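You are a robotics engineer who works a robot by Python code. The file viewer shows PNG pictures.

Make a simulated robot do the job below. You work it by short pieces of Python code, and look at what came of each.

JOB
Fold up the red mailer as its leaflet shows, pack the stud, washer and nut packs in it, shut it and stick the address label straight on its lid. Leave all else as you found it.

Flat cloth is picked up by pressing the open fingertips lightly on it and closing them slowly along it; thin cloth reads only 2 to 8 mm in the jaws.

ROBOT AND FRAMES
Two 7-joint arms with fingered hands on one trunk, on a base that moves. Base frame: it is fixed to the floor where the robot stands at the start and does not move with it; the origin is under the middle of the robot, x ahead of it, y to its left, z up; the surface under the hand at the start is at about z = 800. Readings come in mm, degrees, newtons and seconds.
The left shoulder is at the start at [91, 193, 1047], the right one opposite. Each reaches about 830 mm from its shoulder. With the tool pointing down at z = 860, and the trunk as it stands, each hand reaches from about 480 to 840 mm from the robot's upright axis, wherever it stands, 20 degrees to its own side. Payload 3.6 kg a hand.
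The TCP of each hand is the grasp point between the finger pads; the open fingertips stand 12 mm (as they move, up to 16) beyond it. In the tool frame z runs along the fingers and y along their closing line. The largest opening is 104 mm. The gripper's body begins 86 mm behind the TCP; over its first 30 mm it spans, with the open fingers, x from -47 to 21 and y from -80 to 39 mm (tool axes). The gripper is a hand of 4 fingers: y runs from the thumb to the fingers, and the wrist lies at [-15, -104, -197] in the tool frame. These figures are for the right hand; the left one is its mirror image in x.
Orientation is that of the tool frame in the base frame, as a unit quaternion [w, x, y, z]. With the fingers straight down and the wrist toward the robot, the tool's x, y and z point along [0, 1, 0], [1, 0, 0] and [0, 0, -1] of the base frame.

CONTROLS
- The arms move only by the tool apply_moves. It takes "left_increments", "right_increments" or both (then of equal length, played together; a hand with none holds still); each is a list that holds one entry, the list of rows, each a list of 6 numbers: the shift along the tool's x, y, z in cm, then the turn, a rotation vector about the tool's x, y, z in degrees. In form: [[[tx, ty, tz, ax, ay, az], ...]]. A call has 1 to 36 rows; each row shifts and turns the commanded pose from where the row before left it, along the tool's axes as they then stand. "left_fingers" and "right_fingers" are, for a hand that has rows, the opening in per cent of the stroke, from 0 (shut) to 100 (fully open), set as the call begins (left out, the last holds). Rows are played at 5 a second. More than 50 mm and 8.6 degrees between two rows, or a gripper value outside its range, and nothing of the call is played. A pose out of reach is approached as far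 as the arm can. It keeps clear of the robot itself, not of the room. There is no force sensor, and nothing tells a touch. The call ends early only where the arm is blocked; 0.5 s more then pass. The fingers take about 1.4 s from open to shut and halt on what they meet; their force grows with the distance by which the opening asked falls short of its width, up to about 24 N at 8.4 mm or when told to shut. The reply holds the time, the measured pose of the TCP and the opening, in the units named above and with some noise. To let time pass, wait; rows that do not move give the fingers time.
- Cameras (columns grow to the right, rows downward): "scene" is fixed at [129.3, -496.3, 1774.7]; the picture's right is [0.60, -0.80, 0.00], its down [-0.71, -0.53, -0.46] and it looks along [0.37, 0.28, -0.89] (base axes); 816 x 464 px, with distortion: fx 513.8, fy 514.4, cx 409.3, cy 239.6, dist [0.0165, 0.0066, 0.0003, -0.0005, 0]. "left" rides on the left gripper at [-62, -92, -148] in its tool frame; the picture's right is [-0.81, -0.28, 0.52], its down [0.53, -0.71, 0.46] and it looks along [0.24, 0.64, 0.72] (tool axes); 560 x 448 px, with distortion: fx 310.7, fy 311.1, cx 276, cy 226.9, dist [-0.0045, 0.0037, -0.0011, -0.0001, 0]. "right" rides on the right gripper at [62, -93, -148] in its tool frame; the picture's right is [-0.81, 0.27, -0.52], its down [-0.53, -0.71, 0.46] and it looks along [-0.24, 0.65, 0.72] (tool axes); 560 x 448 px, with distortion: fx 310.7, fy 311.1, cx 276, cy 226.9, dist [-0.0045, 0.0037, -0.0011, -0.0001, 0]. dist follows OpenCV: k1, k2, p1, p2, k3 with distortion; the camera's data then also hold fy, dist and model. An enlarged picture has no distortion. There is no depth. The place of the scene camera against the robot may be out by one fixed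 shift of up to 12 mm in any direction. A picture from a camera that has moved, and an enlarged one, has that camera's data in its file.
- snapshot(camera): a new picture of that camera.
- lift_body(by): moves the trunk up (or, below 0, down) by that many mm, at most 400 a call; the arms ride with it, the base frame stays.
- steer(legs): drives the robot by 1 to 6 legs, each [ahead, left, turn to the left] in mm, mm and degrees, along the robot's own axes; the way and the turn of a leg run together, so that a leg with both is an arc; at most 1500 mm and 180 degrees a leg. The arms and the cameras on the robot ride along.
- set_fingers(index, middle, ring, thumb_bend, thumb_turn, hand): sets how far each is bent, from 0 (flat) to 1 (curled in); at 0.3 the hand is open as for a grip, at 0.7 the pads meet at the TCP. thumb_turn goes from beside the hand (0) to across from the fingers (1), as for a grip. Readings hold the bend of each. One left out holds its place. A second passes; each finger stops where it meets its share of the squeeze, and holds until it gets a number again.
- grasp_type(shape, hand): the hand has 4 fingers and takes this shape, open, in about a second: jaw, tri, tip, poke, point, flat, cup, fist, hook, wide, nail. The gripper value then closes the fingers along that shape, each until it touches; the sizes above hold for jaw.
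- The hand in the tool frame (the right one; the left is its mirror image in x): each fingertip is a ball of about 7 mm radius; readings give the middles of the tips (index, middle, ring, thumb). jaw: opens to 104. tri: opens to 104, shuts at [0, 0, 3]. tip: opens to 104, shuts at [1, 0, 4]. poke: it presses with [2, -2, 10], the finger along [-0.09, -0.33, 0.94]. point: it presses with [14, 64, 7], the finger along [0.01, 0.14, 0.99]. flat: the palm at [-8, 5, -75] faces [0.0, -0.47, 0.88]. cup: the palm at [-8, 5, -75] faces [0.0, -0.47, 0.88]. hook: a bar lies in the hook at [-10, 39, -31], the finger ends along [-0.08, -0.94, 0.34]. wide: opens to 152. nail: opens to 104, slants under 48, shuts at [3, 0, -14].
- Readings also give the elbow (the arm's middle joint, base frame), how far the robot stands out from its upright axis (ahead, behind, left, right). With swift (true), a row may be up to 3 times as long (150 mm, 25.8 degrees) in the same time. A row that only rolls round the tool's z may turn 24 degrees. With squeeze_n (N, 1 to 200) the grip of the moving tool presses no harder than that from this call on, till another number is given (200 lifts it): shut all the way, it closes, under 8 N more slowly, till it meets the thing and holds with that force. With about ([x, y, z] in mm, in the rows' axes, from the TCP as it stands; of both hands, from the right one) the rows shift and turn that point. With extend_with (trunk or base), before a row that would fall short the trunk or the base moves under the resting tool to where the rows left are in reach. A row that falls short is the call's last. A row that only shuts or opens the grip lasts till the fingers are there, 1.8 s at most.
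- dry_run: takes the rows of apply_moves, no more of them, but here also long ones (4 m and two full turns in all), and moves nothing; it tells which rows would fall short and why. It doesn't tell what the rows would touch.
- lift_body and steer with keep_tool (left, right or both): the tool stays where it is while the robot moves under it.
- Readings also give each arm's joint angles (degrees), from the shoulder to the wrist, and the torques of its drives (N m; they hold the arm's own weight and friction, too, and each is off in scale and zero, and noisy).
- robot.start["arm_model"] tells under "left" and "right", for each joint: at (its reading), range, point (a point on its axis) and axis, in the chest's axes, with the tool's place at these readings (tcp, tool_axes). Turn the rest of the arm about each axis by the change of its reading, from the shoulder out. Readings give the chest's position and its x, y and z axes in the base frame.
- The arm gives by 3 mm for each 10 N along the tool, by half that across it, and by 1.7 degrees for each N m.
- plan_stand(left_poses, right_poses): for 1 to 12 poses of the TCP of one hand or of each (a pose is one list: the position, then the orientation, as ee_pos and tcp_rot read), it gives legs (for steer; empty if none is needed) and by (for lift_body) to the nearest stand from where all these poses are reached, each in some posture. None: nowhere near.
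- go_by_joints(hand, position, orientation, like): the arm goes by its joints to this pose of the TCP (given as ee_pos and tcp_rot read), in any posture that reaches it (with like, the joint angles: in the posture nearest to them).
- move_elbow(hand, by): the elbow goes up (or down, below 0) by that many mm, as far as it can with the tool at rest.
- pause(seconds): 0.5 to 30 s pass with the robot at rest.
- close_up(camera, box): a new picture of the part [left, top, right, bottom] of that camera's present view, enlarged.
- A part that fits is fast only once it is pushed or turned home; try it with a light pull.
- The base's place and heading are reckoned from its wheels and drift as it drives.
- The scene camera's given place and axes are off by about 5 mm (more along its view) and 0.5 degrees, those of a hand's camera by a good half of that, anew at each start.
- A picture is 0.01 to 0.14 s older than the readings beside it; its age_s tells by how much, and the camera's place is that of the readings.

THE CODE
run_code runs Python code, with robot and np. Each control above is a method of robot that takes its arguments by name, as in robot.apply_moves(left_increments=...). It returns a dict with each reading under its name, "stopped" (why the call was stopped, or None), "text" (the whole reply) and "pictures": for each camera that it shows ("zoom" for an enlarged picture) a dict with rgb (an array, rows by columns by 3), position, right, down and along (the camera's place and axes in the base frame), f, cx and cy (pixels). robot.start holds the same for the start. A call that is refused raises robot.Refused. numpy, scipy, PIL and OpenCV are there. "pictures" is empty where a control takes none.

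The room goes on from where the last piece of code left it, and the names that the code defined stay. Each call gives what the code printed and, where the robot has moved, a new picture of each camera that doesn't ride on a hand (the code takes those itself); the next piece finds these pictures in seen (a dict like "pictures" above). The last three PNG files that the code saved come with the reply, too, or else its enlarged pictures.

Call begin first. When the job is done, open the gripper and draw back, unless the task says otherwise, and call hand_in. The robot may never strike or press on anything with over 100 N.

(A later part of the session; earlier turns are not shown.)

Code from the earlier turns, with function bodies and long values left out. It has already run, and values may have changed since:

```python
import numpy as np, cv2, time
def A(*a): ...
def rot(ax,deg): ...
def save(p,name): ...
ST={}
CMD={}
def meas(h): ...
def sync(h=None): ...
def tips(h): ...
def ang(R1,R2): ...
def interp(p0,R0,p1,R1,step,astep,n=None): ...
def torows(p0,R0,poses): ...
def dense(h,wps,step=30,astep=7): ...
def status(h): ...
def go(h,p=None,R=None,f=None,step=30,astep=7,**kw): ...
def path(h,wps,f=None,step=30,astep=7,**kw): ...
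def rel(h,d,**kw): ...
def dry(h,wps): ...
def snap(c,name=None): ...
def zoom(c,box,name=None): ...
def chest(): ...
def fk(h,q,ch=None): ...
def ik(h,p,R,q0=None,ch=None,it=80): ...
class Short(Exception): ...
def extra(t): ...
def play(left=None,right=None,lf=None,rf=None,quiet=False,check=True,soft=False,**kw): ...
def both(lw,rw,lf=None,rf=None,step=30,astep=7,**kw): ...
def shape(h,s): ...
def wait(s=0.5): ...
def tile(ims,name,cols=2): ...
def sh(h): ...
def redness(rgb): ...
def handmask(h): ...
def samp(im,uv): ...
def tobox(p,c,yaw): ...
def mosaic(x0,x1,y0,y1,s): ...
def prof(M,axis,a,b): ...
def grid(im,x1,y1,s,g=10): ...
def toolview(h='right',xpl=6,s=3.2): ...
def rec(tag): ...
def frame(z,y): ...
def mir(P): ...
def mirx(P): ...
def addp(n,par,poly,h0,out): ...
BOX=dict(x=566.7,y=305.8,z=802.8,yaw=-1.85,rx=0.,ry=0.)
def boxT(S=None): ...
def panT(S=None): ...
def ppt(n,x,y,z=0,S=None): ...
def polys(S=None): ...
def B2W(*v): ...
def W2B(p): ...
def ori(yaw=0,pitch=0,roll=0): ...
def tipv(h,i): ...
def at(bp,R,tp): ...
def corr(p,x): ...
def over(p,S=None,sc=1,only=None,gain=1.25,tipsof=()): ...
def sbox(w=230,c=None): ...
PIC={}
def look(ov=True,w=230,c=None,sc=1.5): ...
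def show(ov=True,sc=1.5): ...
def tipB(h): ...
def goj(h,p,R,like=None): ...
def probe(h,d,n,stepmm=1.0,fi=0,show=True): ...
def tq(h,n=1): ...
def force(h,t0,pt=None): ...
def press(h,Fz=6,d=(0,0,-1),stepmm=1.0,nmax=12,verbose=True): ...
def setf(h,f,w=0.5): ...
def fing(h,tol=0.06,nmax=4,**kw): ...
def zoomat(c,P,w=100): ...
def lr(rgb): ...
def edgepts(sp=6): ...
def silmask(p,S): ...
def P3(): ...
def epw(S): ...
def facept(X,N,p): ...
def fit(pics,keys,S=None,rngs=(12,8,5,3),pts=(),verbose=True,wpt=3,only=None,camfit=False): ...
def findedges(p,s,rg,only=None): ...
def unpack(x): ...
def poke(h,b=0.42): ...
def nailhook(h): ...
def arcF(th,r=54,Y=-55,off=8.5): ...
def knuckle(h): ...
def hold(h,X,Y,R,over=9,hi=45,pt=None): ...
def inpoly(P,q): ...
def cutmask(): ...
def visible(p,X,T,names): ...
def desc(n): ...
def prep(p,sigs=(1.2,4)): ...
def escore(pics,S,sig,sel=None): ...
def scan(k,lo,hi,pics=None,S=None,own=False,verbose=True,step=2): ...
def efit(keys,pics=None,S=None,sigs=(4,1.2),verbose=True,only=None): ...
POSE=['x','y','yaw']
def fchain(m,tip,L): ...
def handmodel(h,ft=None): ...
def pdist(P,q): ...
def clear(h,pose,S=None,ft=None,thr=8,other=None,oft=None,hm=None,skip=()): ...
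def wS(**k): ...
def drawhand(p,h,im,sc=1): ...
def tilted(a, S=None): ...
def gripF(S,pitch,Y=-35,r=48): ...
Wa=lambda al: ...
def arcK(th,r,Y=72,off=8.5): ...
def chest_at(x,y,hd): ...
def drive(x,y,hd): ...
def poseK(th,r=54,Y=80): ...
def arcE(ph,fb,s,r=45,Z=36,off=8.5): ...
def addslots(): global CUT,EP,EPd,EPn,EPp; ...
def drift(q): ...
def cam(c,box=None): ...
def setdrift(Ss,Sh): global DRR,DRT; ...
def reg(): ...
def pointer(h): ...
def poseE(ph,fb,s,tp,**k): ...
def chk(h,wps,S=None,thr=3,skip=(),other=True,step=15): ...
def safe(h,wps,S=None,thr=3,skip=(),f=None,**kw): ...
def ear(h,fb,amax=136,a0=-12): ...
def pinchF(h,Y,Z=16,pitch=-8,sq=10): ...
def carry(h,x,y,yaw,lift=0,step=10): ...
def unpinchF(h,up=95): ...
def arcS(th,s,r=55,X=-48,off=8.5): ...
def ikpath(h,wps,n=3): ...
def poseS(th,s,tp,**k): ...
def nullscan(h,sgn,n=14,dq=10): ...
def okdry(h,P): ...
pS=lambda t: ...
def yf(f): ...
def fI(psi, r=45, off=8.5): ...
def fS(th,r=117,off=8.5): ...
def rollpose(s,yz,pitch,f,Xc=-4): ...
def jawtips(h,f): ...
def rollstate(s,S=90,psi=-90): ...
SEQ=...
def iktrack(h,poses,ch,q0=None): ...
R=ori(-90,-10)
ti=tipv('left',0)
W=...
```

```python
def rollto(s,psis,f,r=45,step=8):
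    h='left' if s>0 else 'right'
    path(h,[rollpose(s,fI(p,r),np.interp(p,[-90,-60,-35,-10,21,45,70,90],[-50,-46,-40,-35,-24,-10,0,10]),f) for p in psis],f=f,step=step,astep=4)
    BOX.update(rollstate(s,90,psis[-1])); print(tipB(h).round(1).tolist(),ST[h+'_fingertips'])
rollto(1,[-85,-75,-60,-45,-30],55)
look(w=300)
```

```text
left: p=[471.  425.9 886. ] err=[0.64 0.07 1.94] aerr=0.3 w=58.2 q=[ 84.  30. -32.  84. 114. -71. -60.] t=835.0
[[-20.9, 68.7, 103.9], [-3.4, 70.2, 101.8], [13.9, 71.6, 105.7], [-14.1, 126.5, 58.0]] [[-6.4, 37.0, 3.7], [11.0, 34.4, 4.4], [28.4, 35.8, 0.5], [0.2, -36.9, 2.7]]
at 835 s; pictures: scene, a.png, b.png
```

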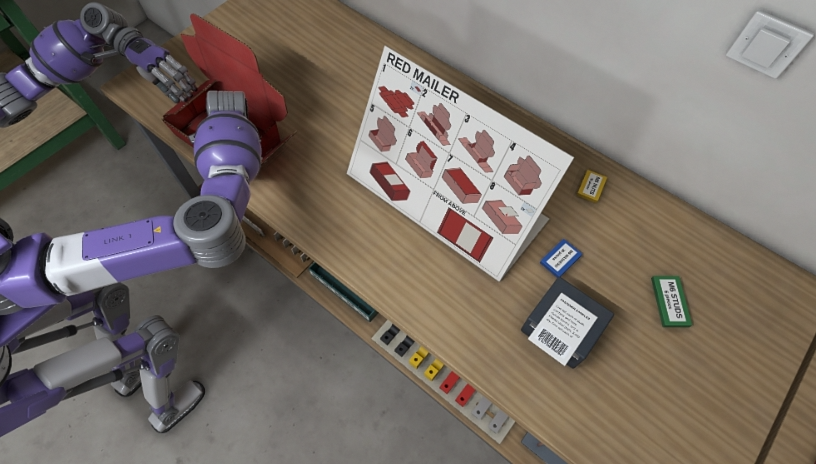

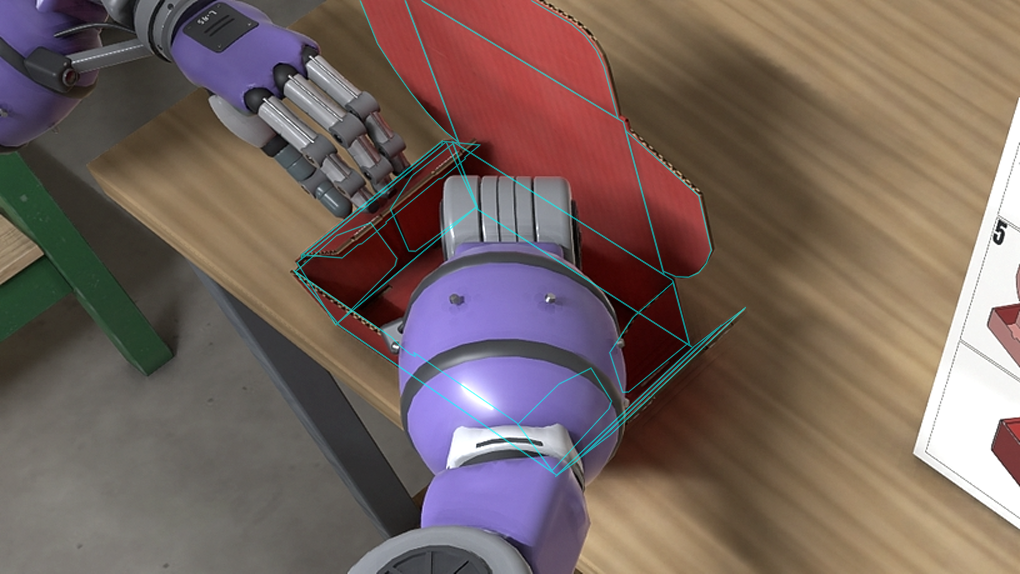

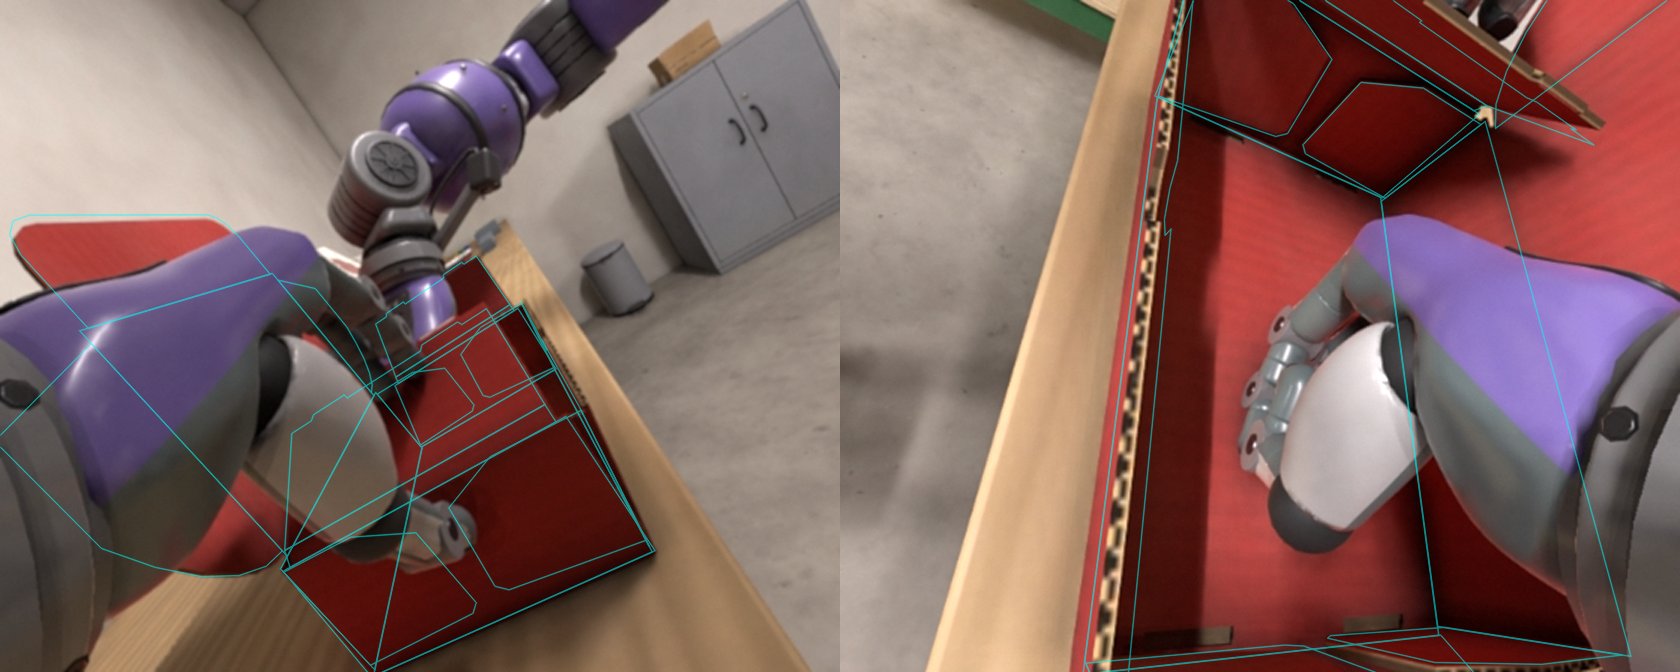

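```python
rollto(1,[-20,-10],55)
rollto(1,[0,10,21],50)
look(w=300)
S=efit(['Sl','Pl','Il'],only=['Sl','Pl','Il']); 
```

```text
left: p=[470.9 418.5 873.3] err=[0.36 0.54 1.48] aerr=0.2 w=58.4 q=[ 86.  30. -35.  84. 110. -71. -58.] t=835.9
[[-20.2, 60.1, 88.6], [-4.0, 61.3, 88.4], [13.7, 62.7, 91.0], [-14.4, 120.9, 47.2]] [[-5.5, 36.6, 3.9], [10.7, 35.5, 3.4], [28.4, 35.8, 0.5], [0.2, -36.9, 2.7]]
left: p=[469.7 415.4 855.7] err=[-0.91  0.39  2.42] aerr=0.2 w=48.9 q=[ 90.  30. -41.  85. 102. -73. -52.] t=836.9
[[-21.8, 58.3, 62.5], [-4.6, 57.9, 63.4], [11.1, 61.4, 65.4], [-15.9, 115.1, 38.4]] [[-6.0, 32.0, 4.0], [11.2, 32.8, 3.4], [26.9, 30.5, 0.2], [0.1, -29.7, 2.9]]
efit {'Sl': 88.7, 'Pl': 46.8, 'Il': 62.5} score 26
at 837 s; pictures: scene, a.png, b.png
```

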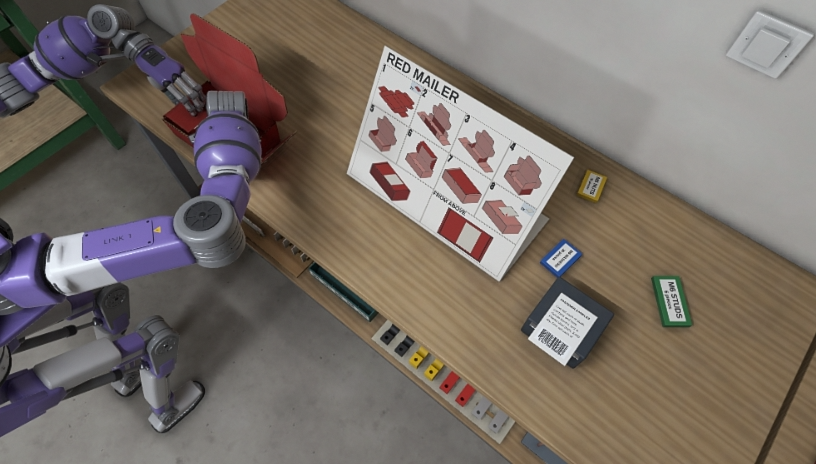

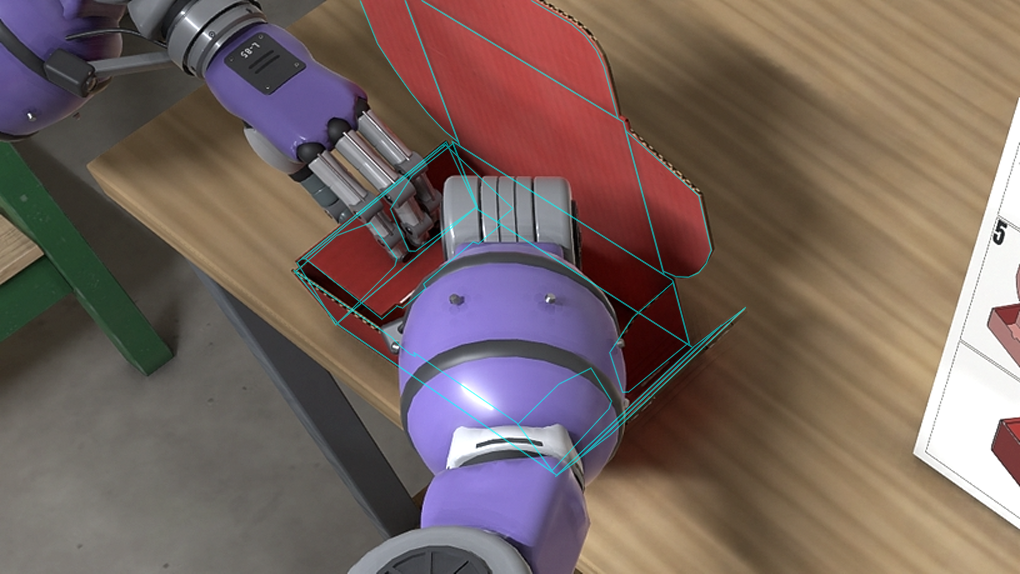

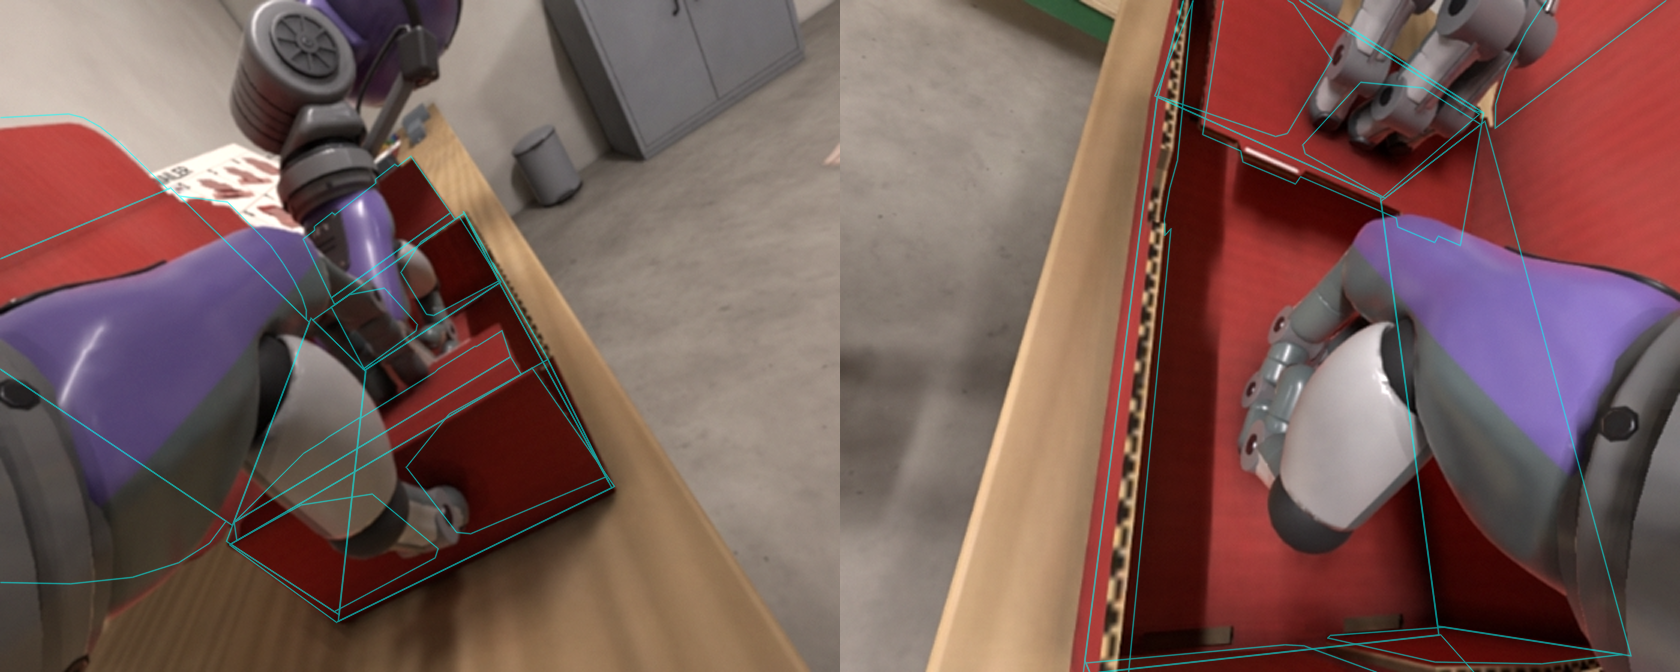

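```python
def rollstep(s,psi,f,pitch=None,thumbY=117.5,Zf=None,Xc=-4,r=45,**kw):
    h='left' if s>0 else 'right'
    pitch=np.interp(psi,[-10,21,45,70,90],[-35,-24,-10,0,10]) if pitch is None else pitch
    R=ori(-90*s,pitch); z=fI(psi,r)[1] if Zf is None else Zf
    zt=z-(2*yf(f)+1)*np.sin(np.radians(-pitch))
    go(h,*at([Xc-11,s*thumbY,zt],R,[0,-yf(f)-1,3]),f=f,step=10,astep=5,quiet=True,**kw)
    print(psi,f,'w',ST[h+'_grip_width'],tipB(h)[:,1:].round(1).tolist(),'err',meas(h)[0]-CMD[h][0])
for psi,f in((30,46),(38,42),(45,38),(52,34),(59,30),(66,26)):
    rollstep(1,psi,f)
BOX.update(rollstate(1,90,66))
look(w=300)
z=cam('right',[170,0,450,224]); save(over(z,only=['none'],gain=1.6,sc=1.5),'c.png')
```

```text
30 46 w 45.8 [[59.4, 52.5], [58.9, 54.4], [63.5, 55.2], [115.8, 35.8]] err [-0.44  1.46  1.11]
38 42 w 40.4 [[61.7, 46.4], [61.3, 46.4], [66.8, 49.7], [114.9, 34.3]] err [-0.01  1.54  0.85]
45 38 w 39.5 [[62.3, 42.0], [63.1, 43.1], [67.0, 45.5], [116.1, 33.6]] err [0.43 0.54 1.15]
52 34 w 35.2 [[69.2, 37.5], [68.2, 39.1], [70.0, 40.2], [115.8, 32.3]] err [0.58 1.6  1.07]
59 30 w 30.2 [[74.9, 34.2], [74.8, 33.8], [73.9, 36.7], [112.3, 32.0]] err [0.93 1.28 1.47]
66 26 w 26.6 [[77.3, 31.7], [76.4, 31.7], [77.0, 34.5], [113.4, 31.9]] err [0.46 0.77 3.22]
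at 842 s; pictures: scene, a.png, b.png, c.png
```

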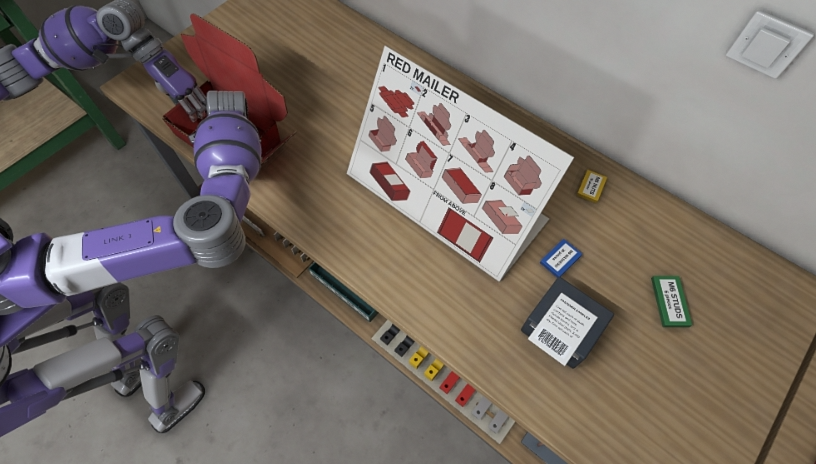

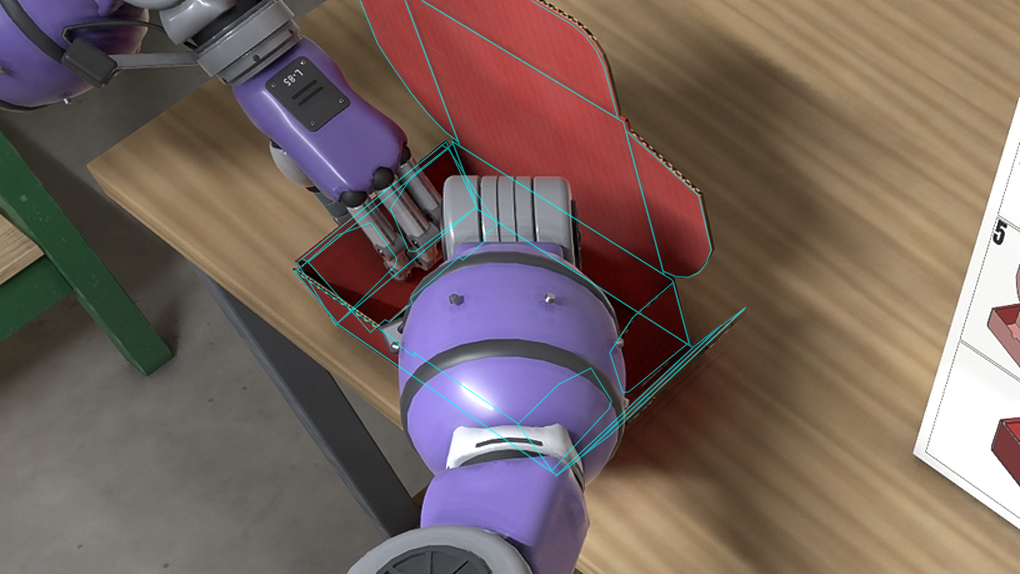

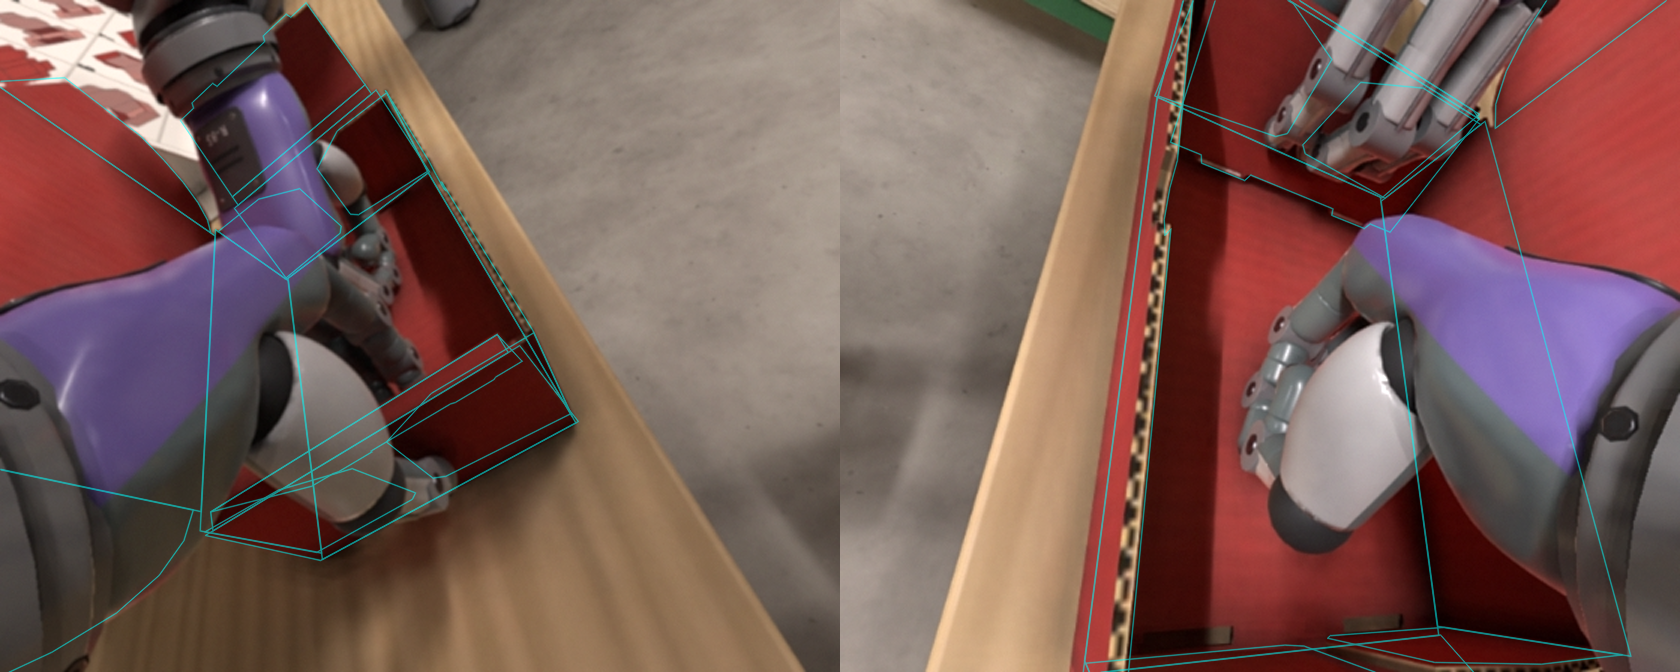

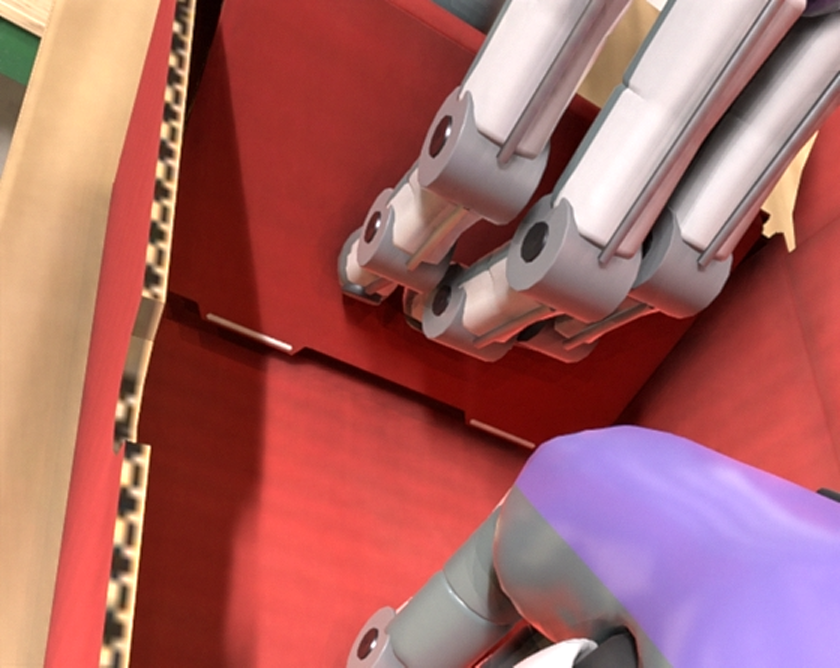

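```python
ims=[]
for psi,f,zf in((73,21,26),(79,16,24),(85,11,22)):
    rollstep(1,psi,f,thumbY=119,Zf=zf); wait(0.5); print(ST['left_grip_width'])
    ims.append(over(cam('right',[170,0,450,224]),only=['none'],gain=1.8))
BOX.update(rollstate(1,90,85))
look(w=300)
tile(ims,'c.png')
```

```text
73 21 w 23.9 [[84.1, 28.0], [82.6, 28.9], [83.1, 32.6], [113.5, 30.4]] err [0.15 1.1  2.53]
22.0
79 16 w 20.8 [[83.6, 25.9], [82.7, 27.4], [83.8, 30.7], [113.3, 30.9]] err [-0.21 -0.94  3.55]
18.8
85 11 w 18.4 [[87.4, 26.5], [86.5, 25.2], [87.5, 29.1], [113.0, 29.9]] err [ 0.66 -2.11  3.88]
15.5
at 846 s; pictures: scene, a.png, b.png, c.png
```

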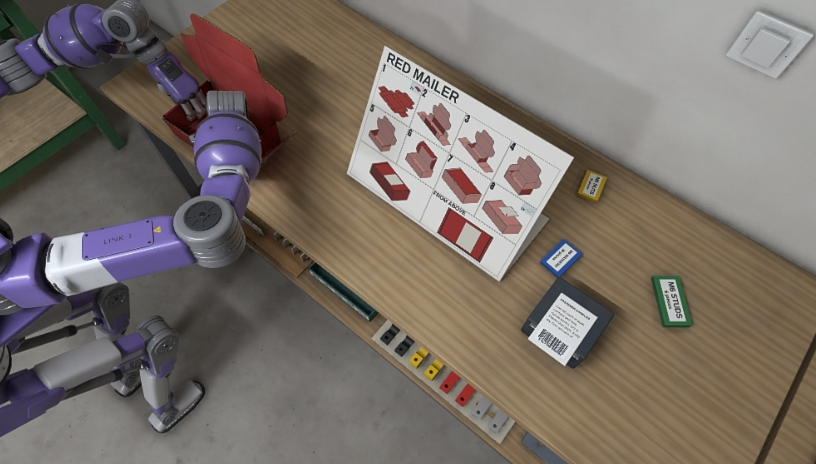

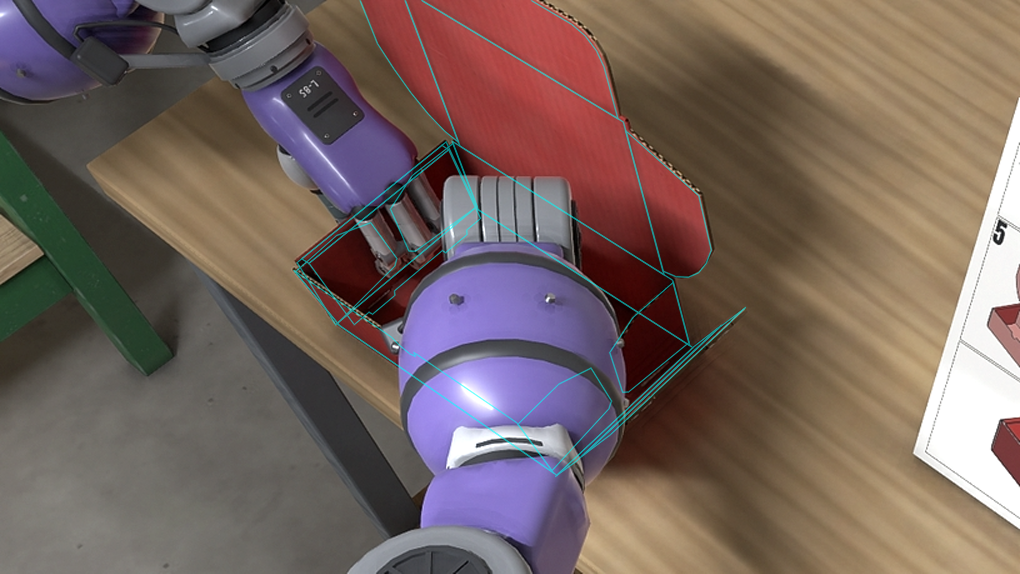

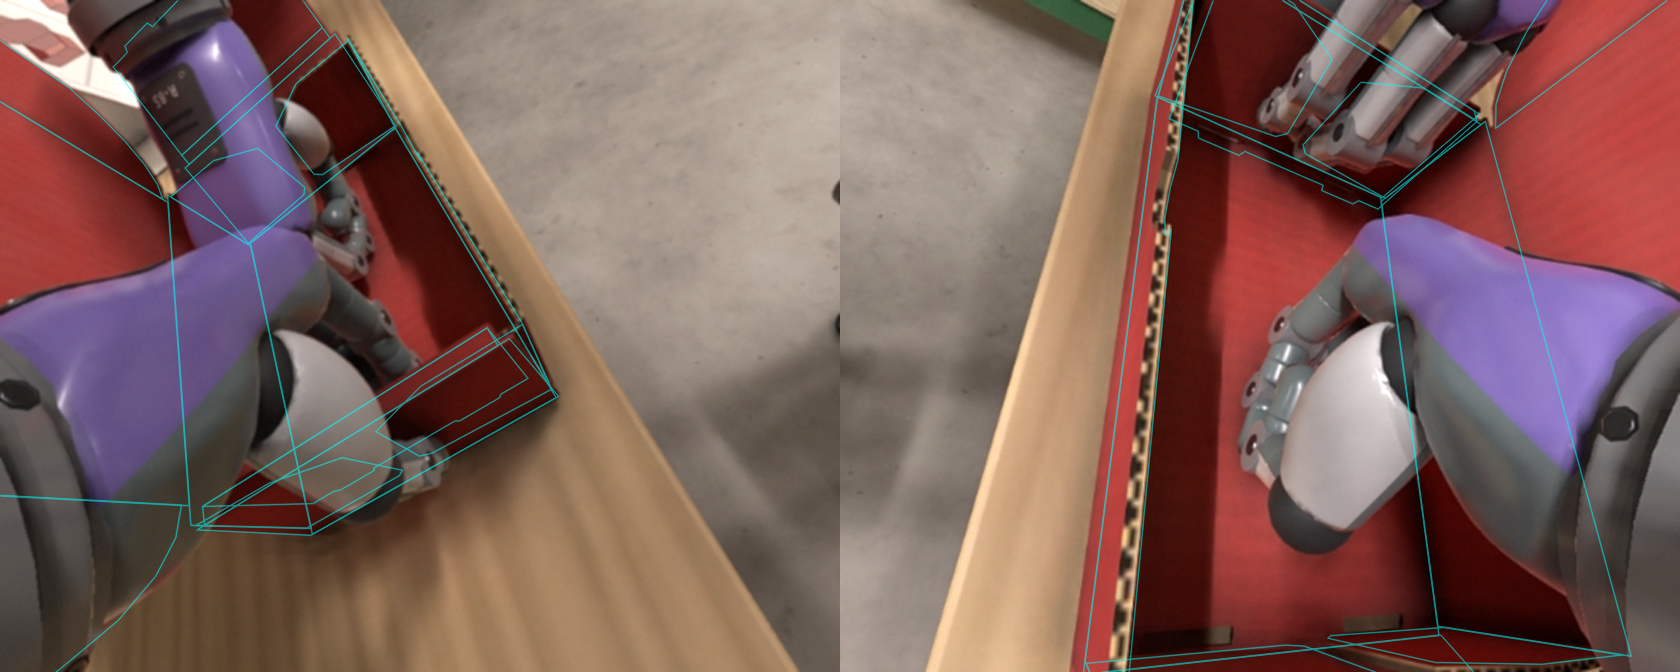

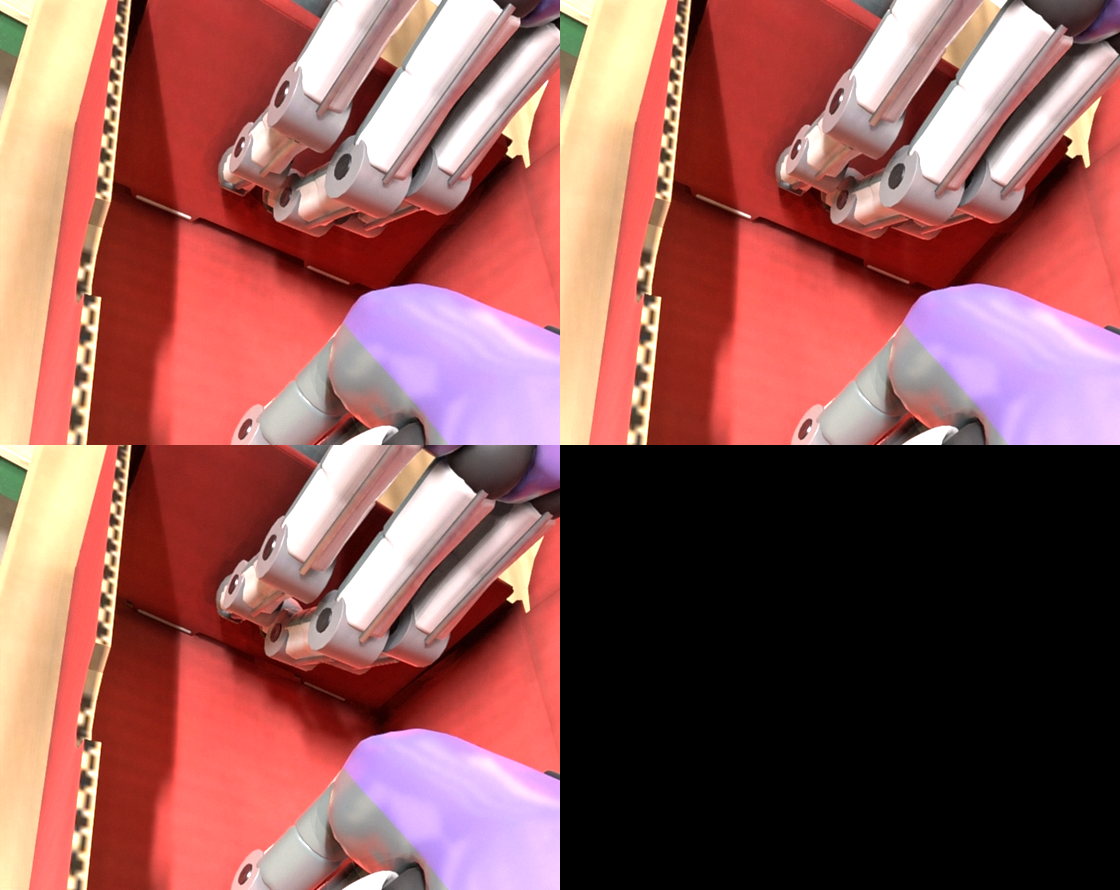

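```python
def tabz(c,s,w=110,gain=2.5,ov=False):
    z=zoomat(c,B2W(0,s*100,0),w); return over(z,only=None if ov else ['none'],gain=gain,sc=1.5)
ims=[tabz('right',1,150)]
print(tipB('left').round(1))
go('left',CMD['left'][0]+A(0,-2,1),None,f=0); wait(1.0); print(ST['left_grip_width'],tipB('left').round(1))
ims.append(tabz('right',1,150))
tile(ims,'c.png')
```

```text
[[-22.1  92.6  25.4]
 [ -4.9  92.   25.7]
 [ 10.7  92.1  29. ]
 [-16.3 113.2  28.8]]
left: p=[469.2 430.9 831.9] err=[-1.04  2.29  1.58] aerr=0.3 w=11.6 q=[105.  25. -57.  83.  86. -86. -38.] t=846.4
11.7 [[-23.   94.7  24.9]
 [ -5.2  93.8  25.8]
 [ 12.2  92.9  29.3]
 [-16.2 112.5  29.8]]
at 847 s; pictures: scene, c.png
```

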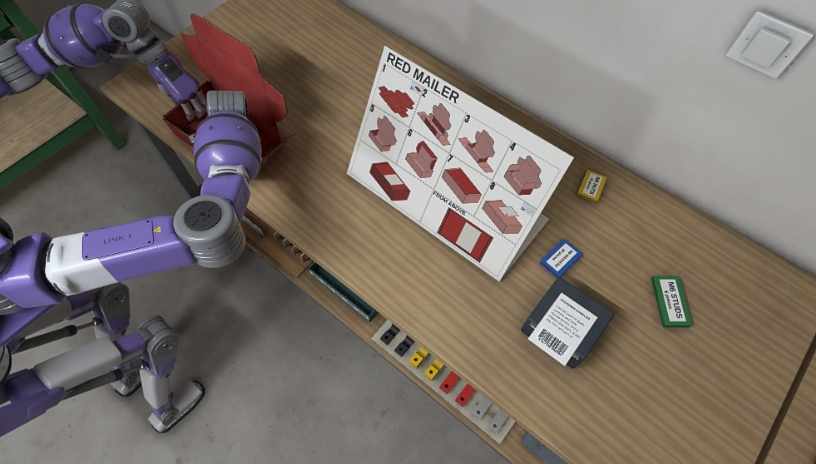

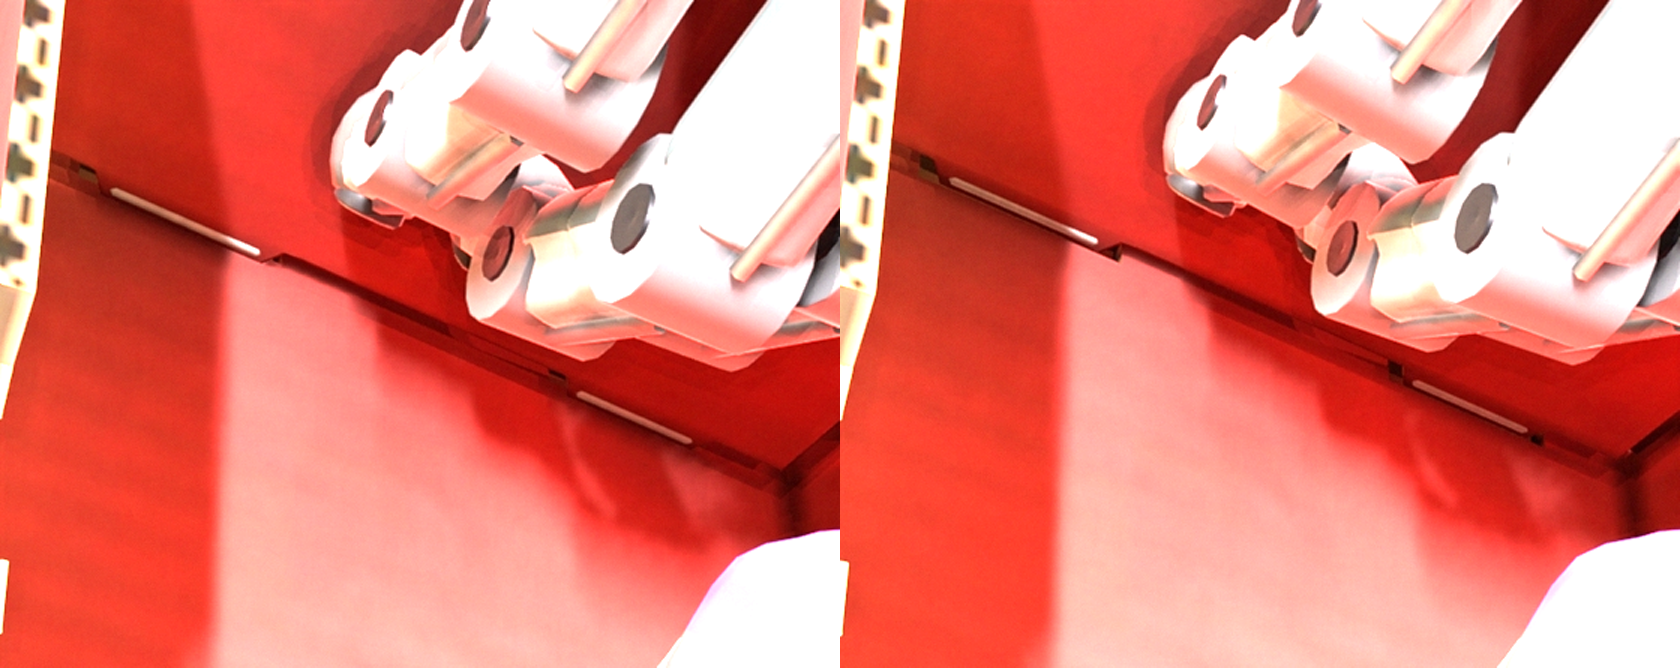

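```python
ims=[]
go('left',CMD['left'][0]+A(0,1.5,0),None); t0=tq('left')
for dz in (3,3):
    go('left',CMD['left'][0]+A(0,0,-dz),None); print(force('left',t0).round(1),ST['left_grip_width'],tipB('left').round(1).tolist())
    ims.append(tabz('right',1,150))
tile(ims,'c.png')
```

```text
left: p=[469.2 431.1 832. ] err=[-1.04  0.99  1.68] aerr=0.2 w=11.7 q=[105.  25. -57.  83.  86. -86. -38.] t=847.7
left: p=[470.8 430.7 832.2] err=[0.56 0.59 4.88] aerr=0.3 w=11.7 q=[105.  25. -57.  83.  86. -86. -38.] t=848.3
[-0.3 -0.   4. ] 11.7 [[-21.4, 94.4, 25.2], [-3.6, 93.6, 26.1], [13.8, 92.6, 29.7], [-14.6, 112.3, 30.1]]
left: p=[470.9 430.6 831.7] err=[0.66 0.49 7.38] aerr=0.3 w=11.7 q=[104.  25. -57.  83.  86. -86. -38.] t=848.9
[-0.8  1.5 10.5] 11.7 [[-21.3, 93.8, 24.9], [-3.5, 93.4, 25.6], [13.9, 92.5, 29.2], [-14.4, 112.2, 29.6]]
at 849 s; pictures: scene, c.png
```

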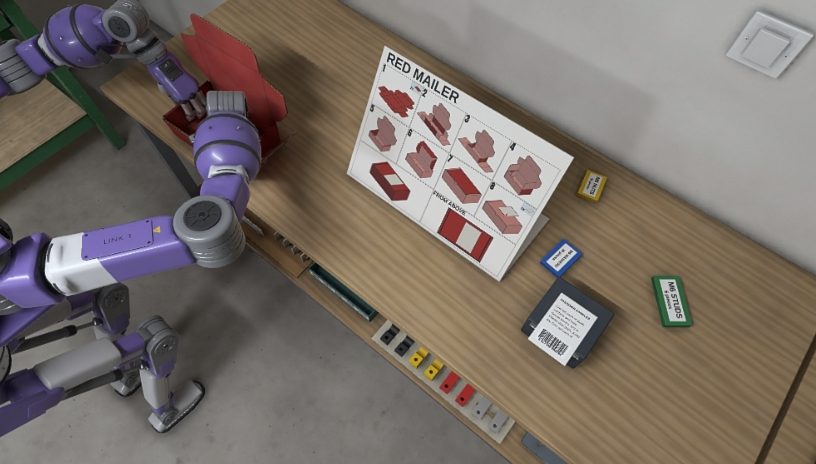

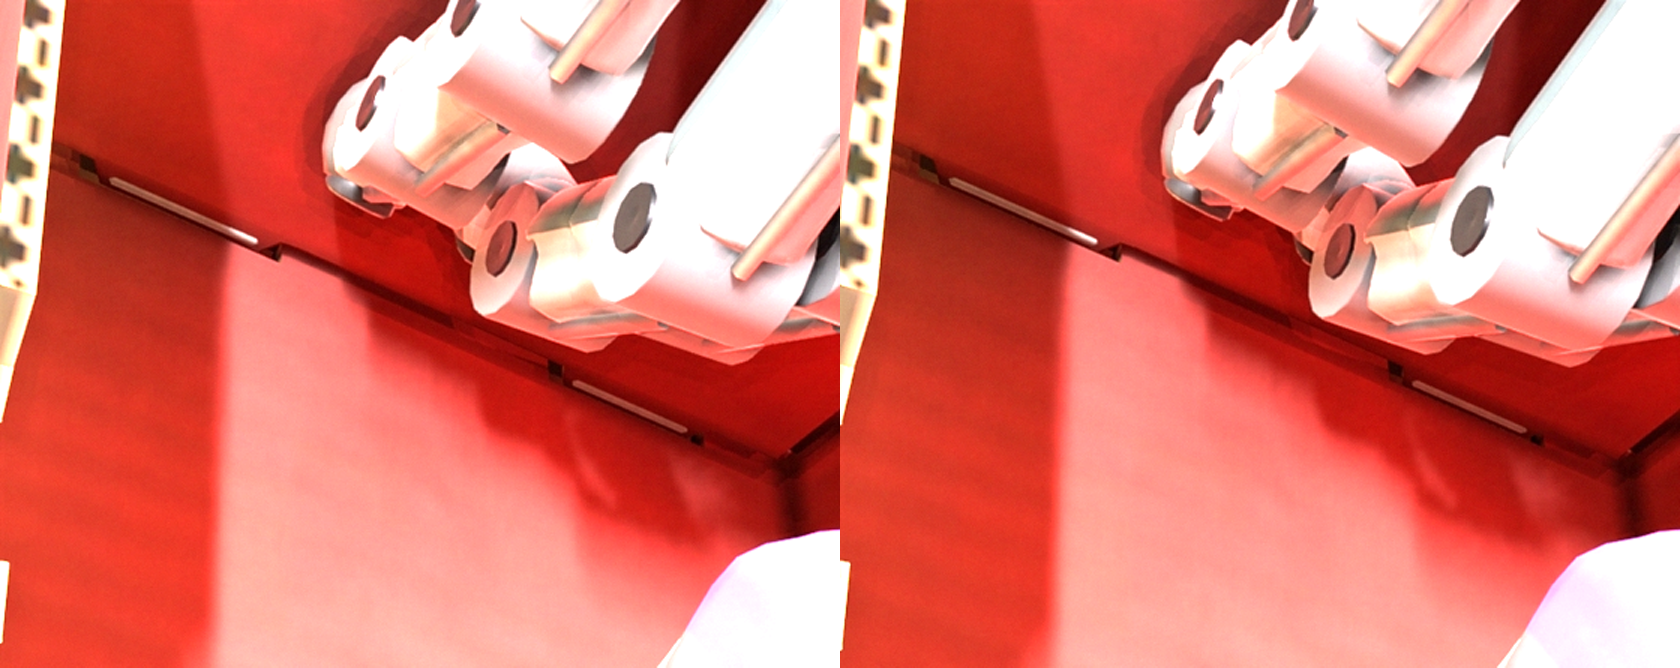

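```python
ims=[]
go('left',CMD['left'][0]+A(0,0,4),None,f=0,squeeze_n=9); wait(0.8); print(ST['left_grip_width'],tipB('left').round(1).tolist())
ims.append(tabz('right',1,150))
p0,R0=CMD['left']; c=B2W(-10,109,29)
dR=rot(R0[:,0],0); 
R1=ori(-90,16); dR=R1@R0.T
go('left',c+dR@(p0-c)+A(0,0,-2),R1,astep=2); print(ST['left_grip_width'],tipB('left').round(1).tolist())
ims.append(tabz('right',1,150))
tile(ims,'c.png')
```

```text
left: p=[470.8 430.3 832.5] err=[0.56 0.19 4.18] aerr=0.1 w=11.3 q=[105.  25. -57.  83.  86. -86. -38.] t=849.6
11.4 [[-21.6, 93.4, 25.2], [-4.0, 92.3, 24.7], [13.5, 91.7, 27.8], [-14.8, 113.2, 28.7]]
left: p=[469.7 430.5 830. ] err=[-0.53 -0.15  4.4 ] aerr=0.5 w=11.6 q=[108.  22. -61.  81.  82. -91. -35.] t=851.8
11.6 [[-22.5, 94.5, 21.7], [-4.9, 93.4, 21.1], [10.1, 93.2, 25.3], [-15.0, 114.9, 27.7]]
at 852 s; pictures: scene, c.png
```

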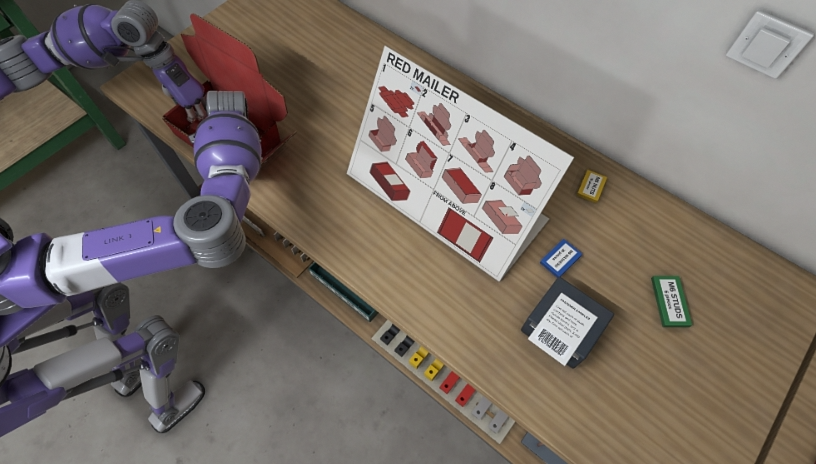

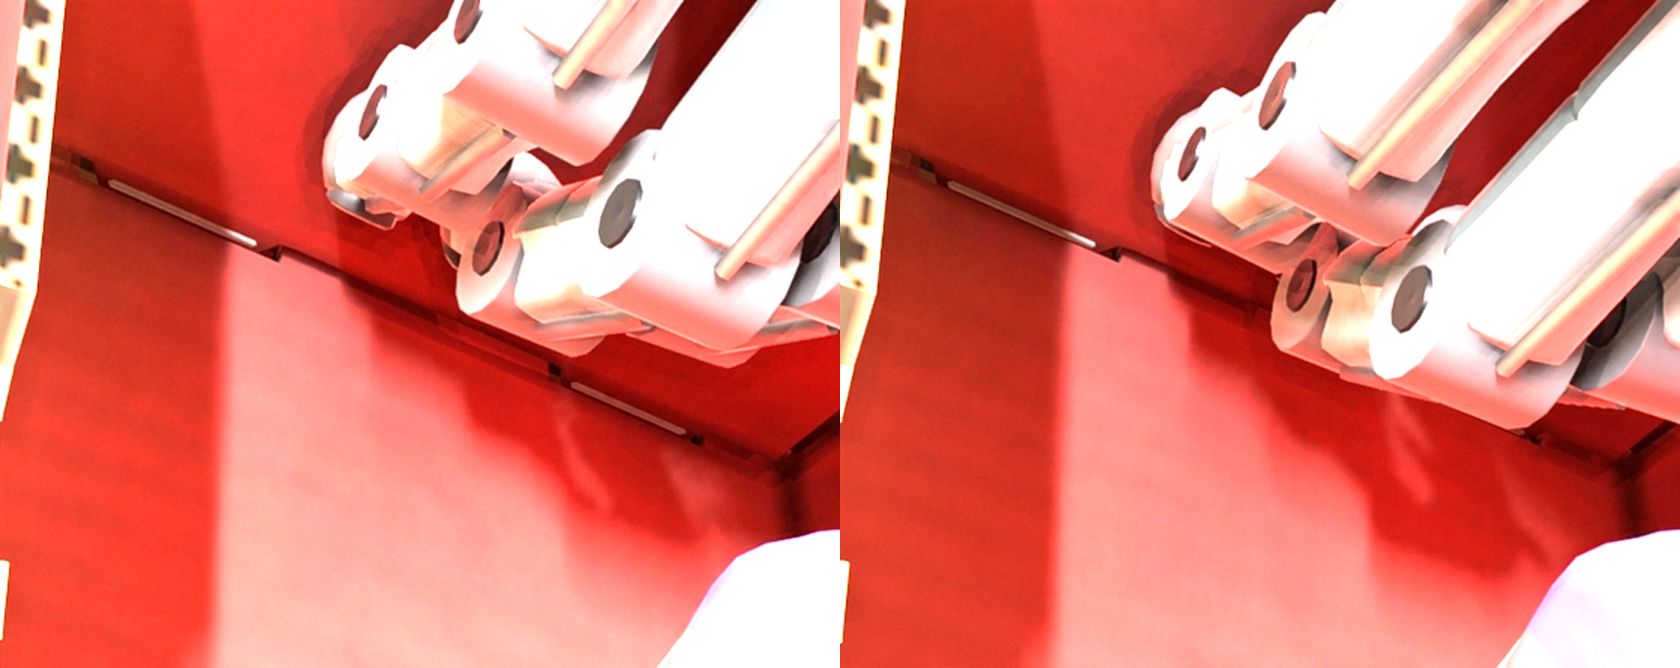

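```python
ims=[]
go('left',*at([-15,104,30],ori(-90,8),[0,0,3]),f=16,astep=3); wait(0.8); print(ST['left_grip_width'],tipB('left').round(1).tolist())
ims.append(tabz('right',1,150))
go('left',None,None,f=28); wait(0.8); print(ST['left_grip_width'],tipB('left').round(1).tolist())
ims.append(tabz('right',1,150))
BOX.update(rollstate(1,90,90)); look(w=300)
tile(ims,'c.png')
```

```text
left: p=[470.4 429.8 836. ] err=[ 0.14 -0.    0.43] aerr=0.3 w=13.4 q=[105.  25. -57.  83.  85. -87. -37.] t=852.8
12.4 [[-21.1, 91.1, 28.3], [-4.7, 91.1, 28.7], [13.3, 89.3, 32.3], [-15.8, 116.1, 31.5]]
left: p=[470.4 429.7 835.9] err=[ 0.14 -0.1   0.33] aerr=0.3 w=29.0 q=[105.  25. -57.  83.  85. -87. -37.] t=854.4
28.9 [[-20.7, 83.4, 26.6], [-3.9, 83.2, 26.8], [13.1, 81.6, 30.2], [-15.1, 126.0, 33.3]]
at 855 s; pictures: scene, a.png, b.png, c.png
```

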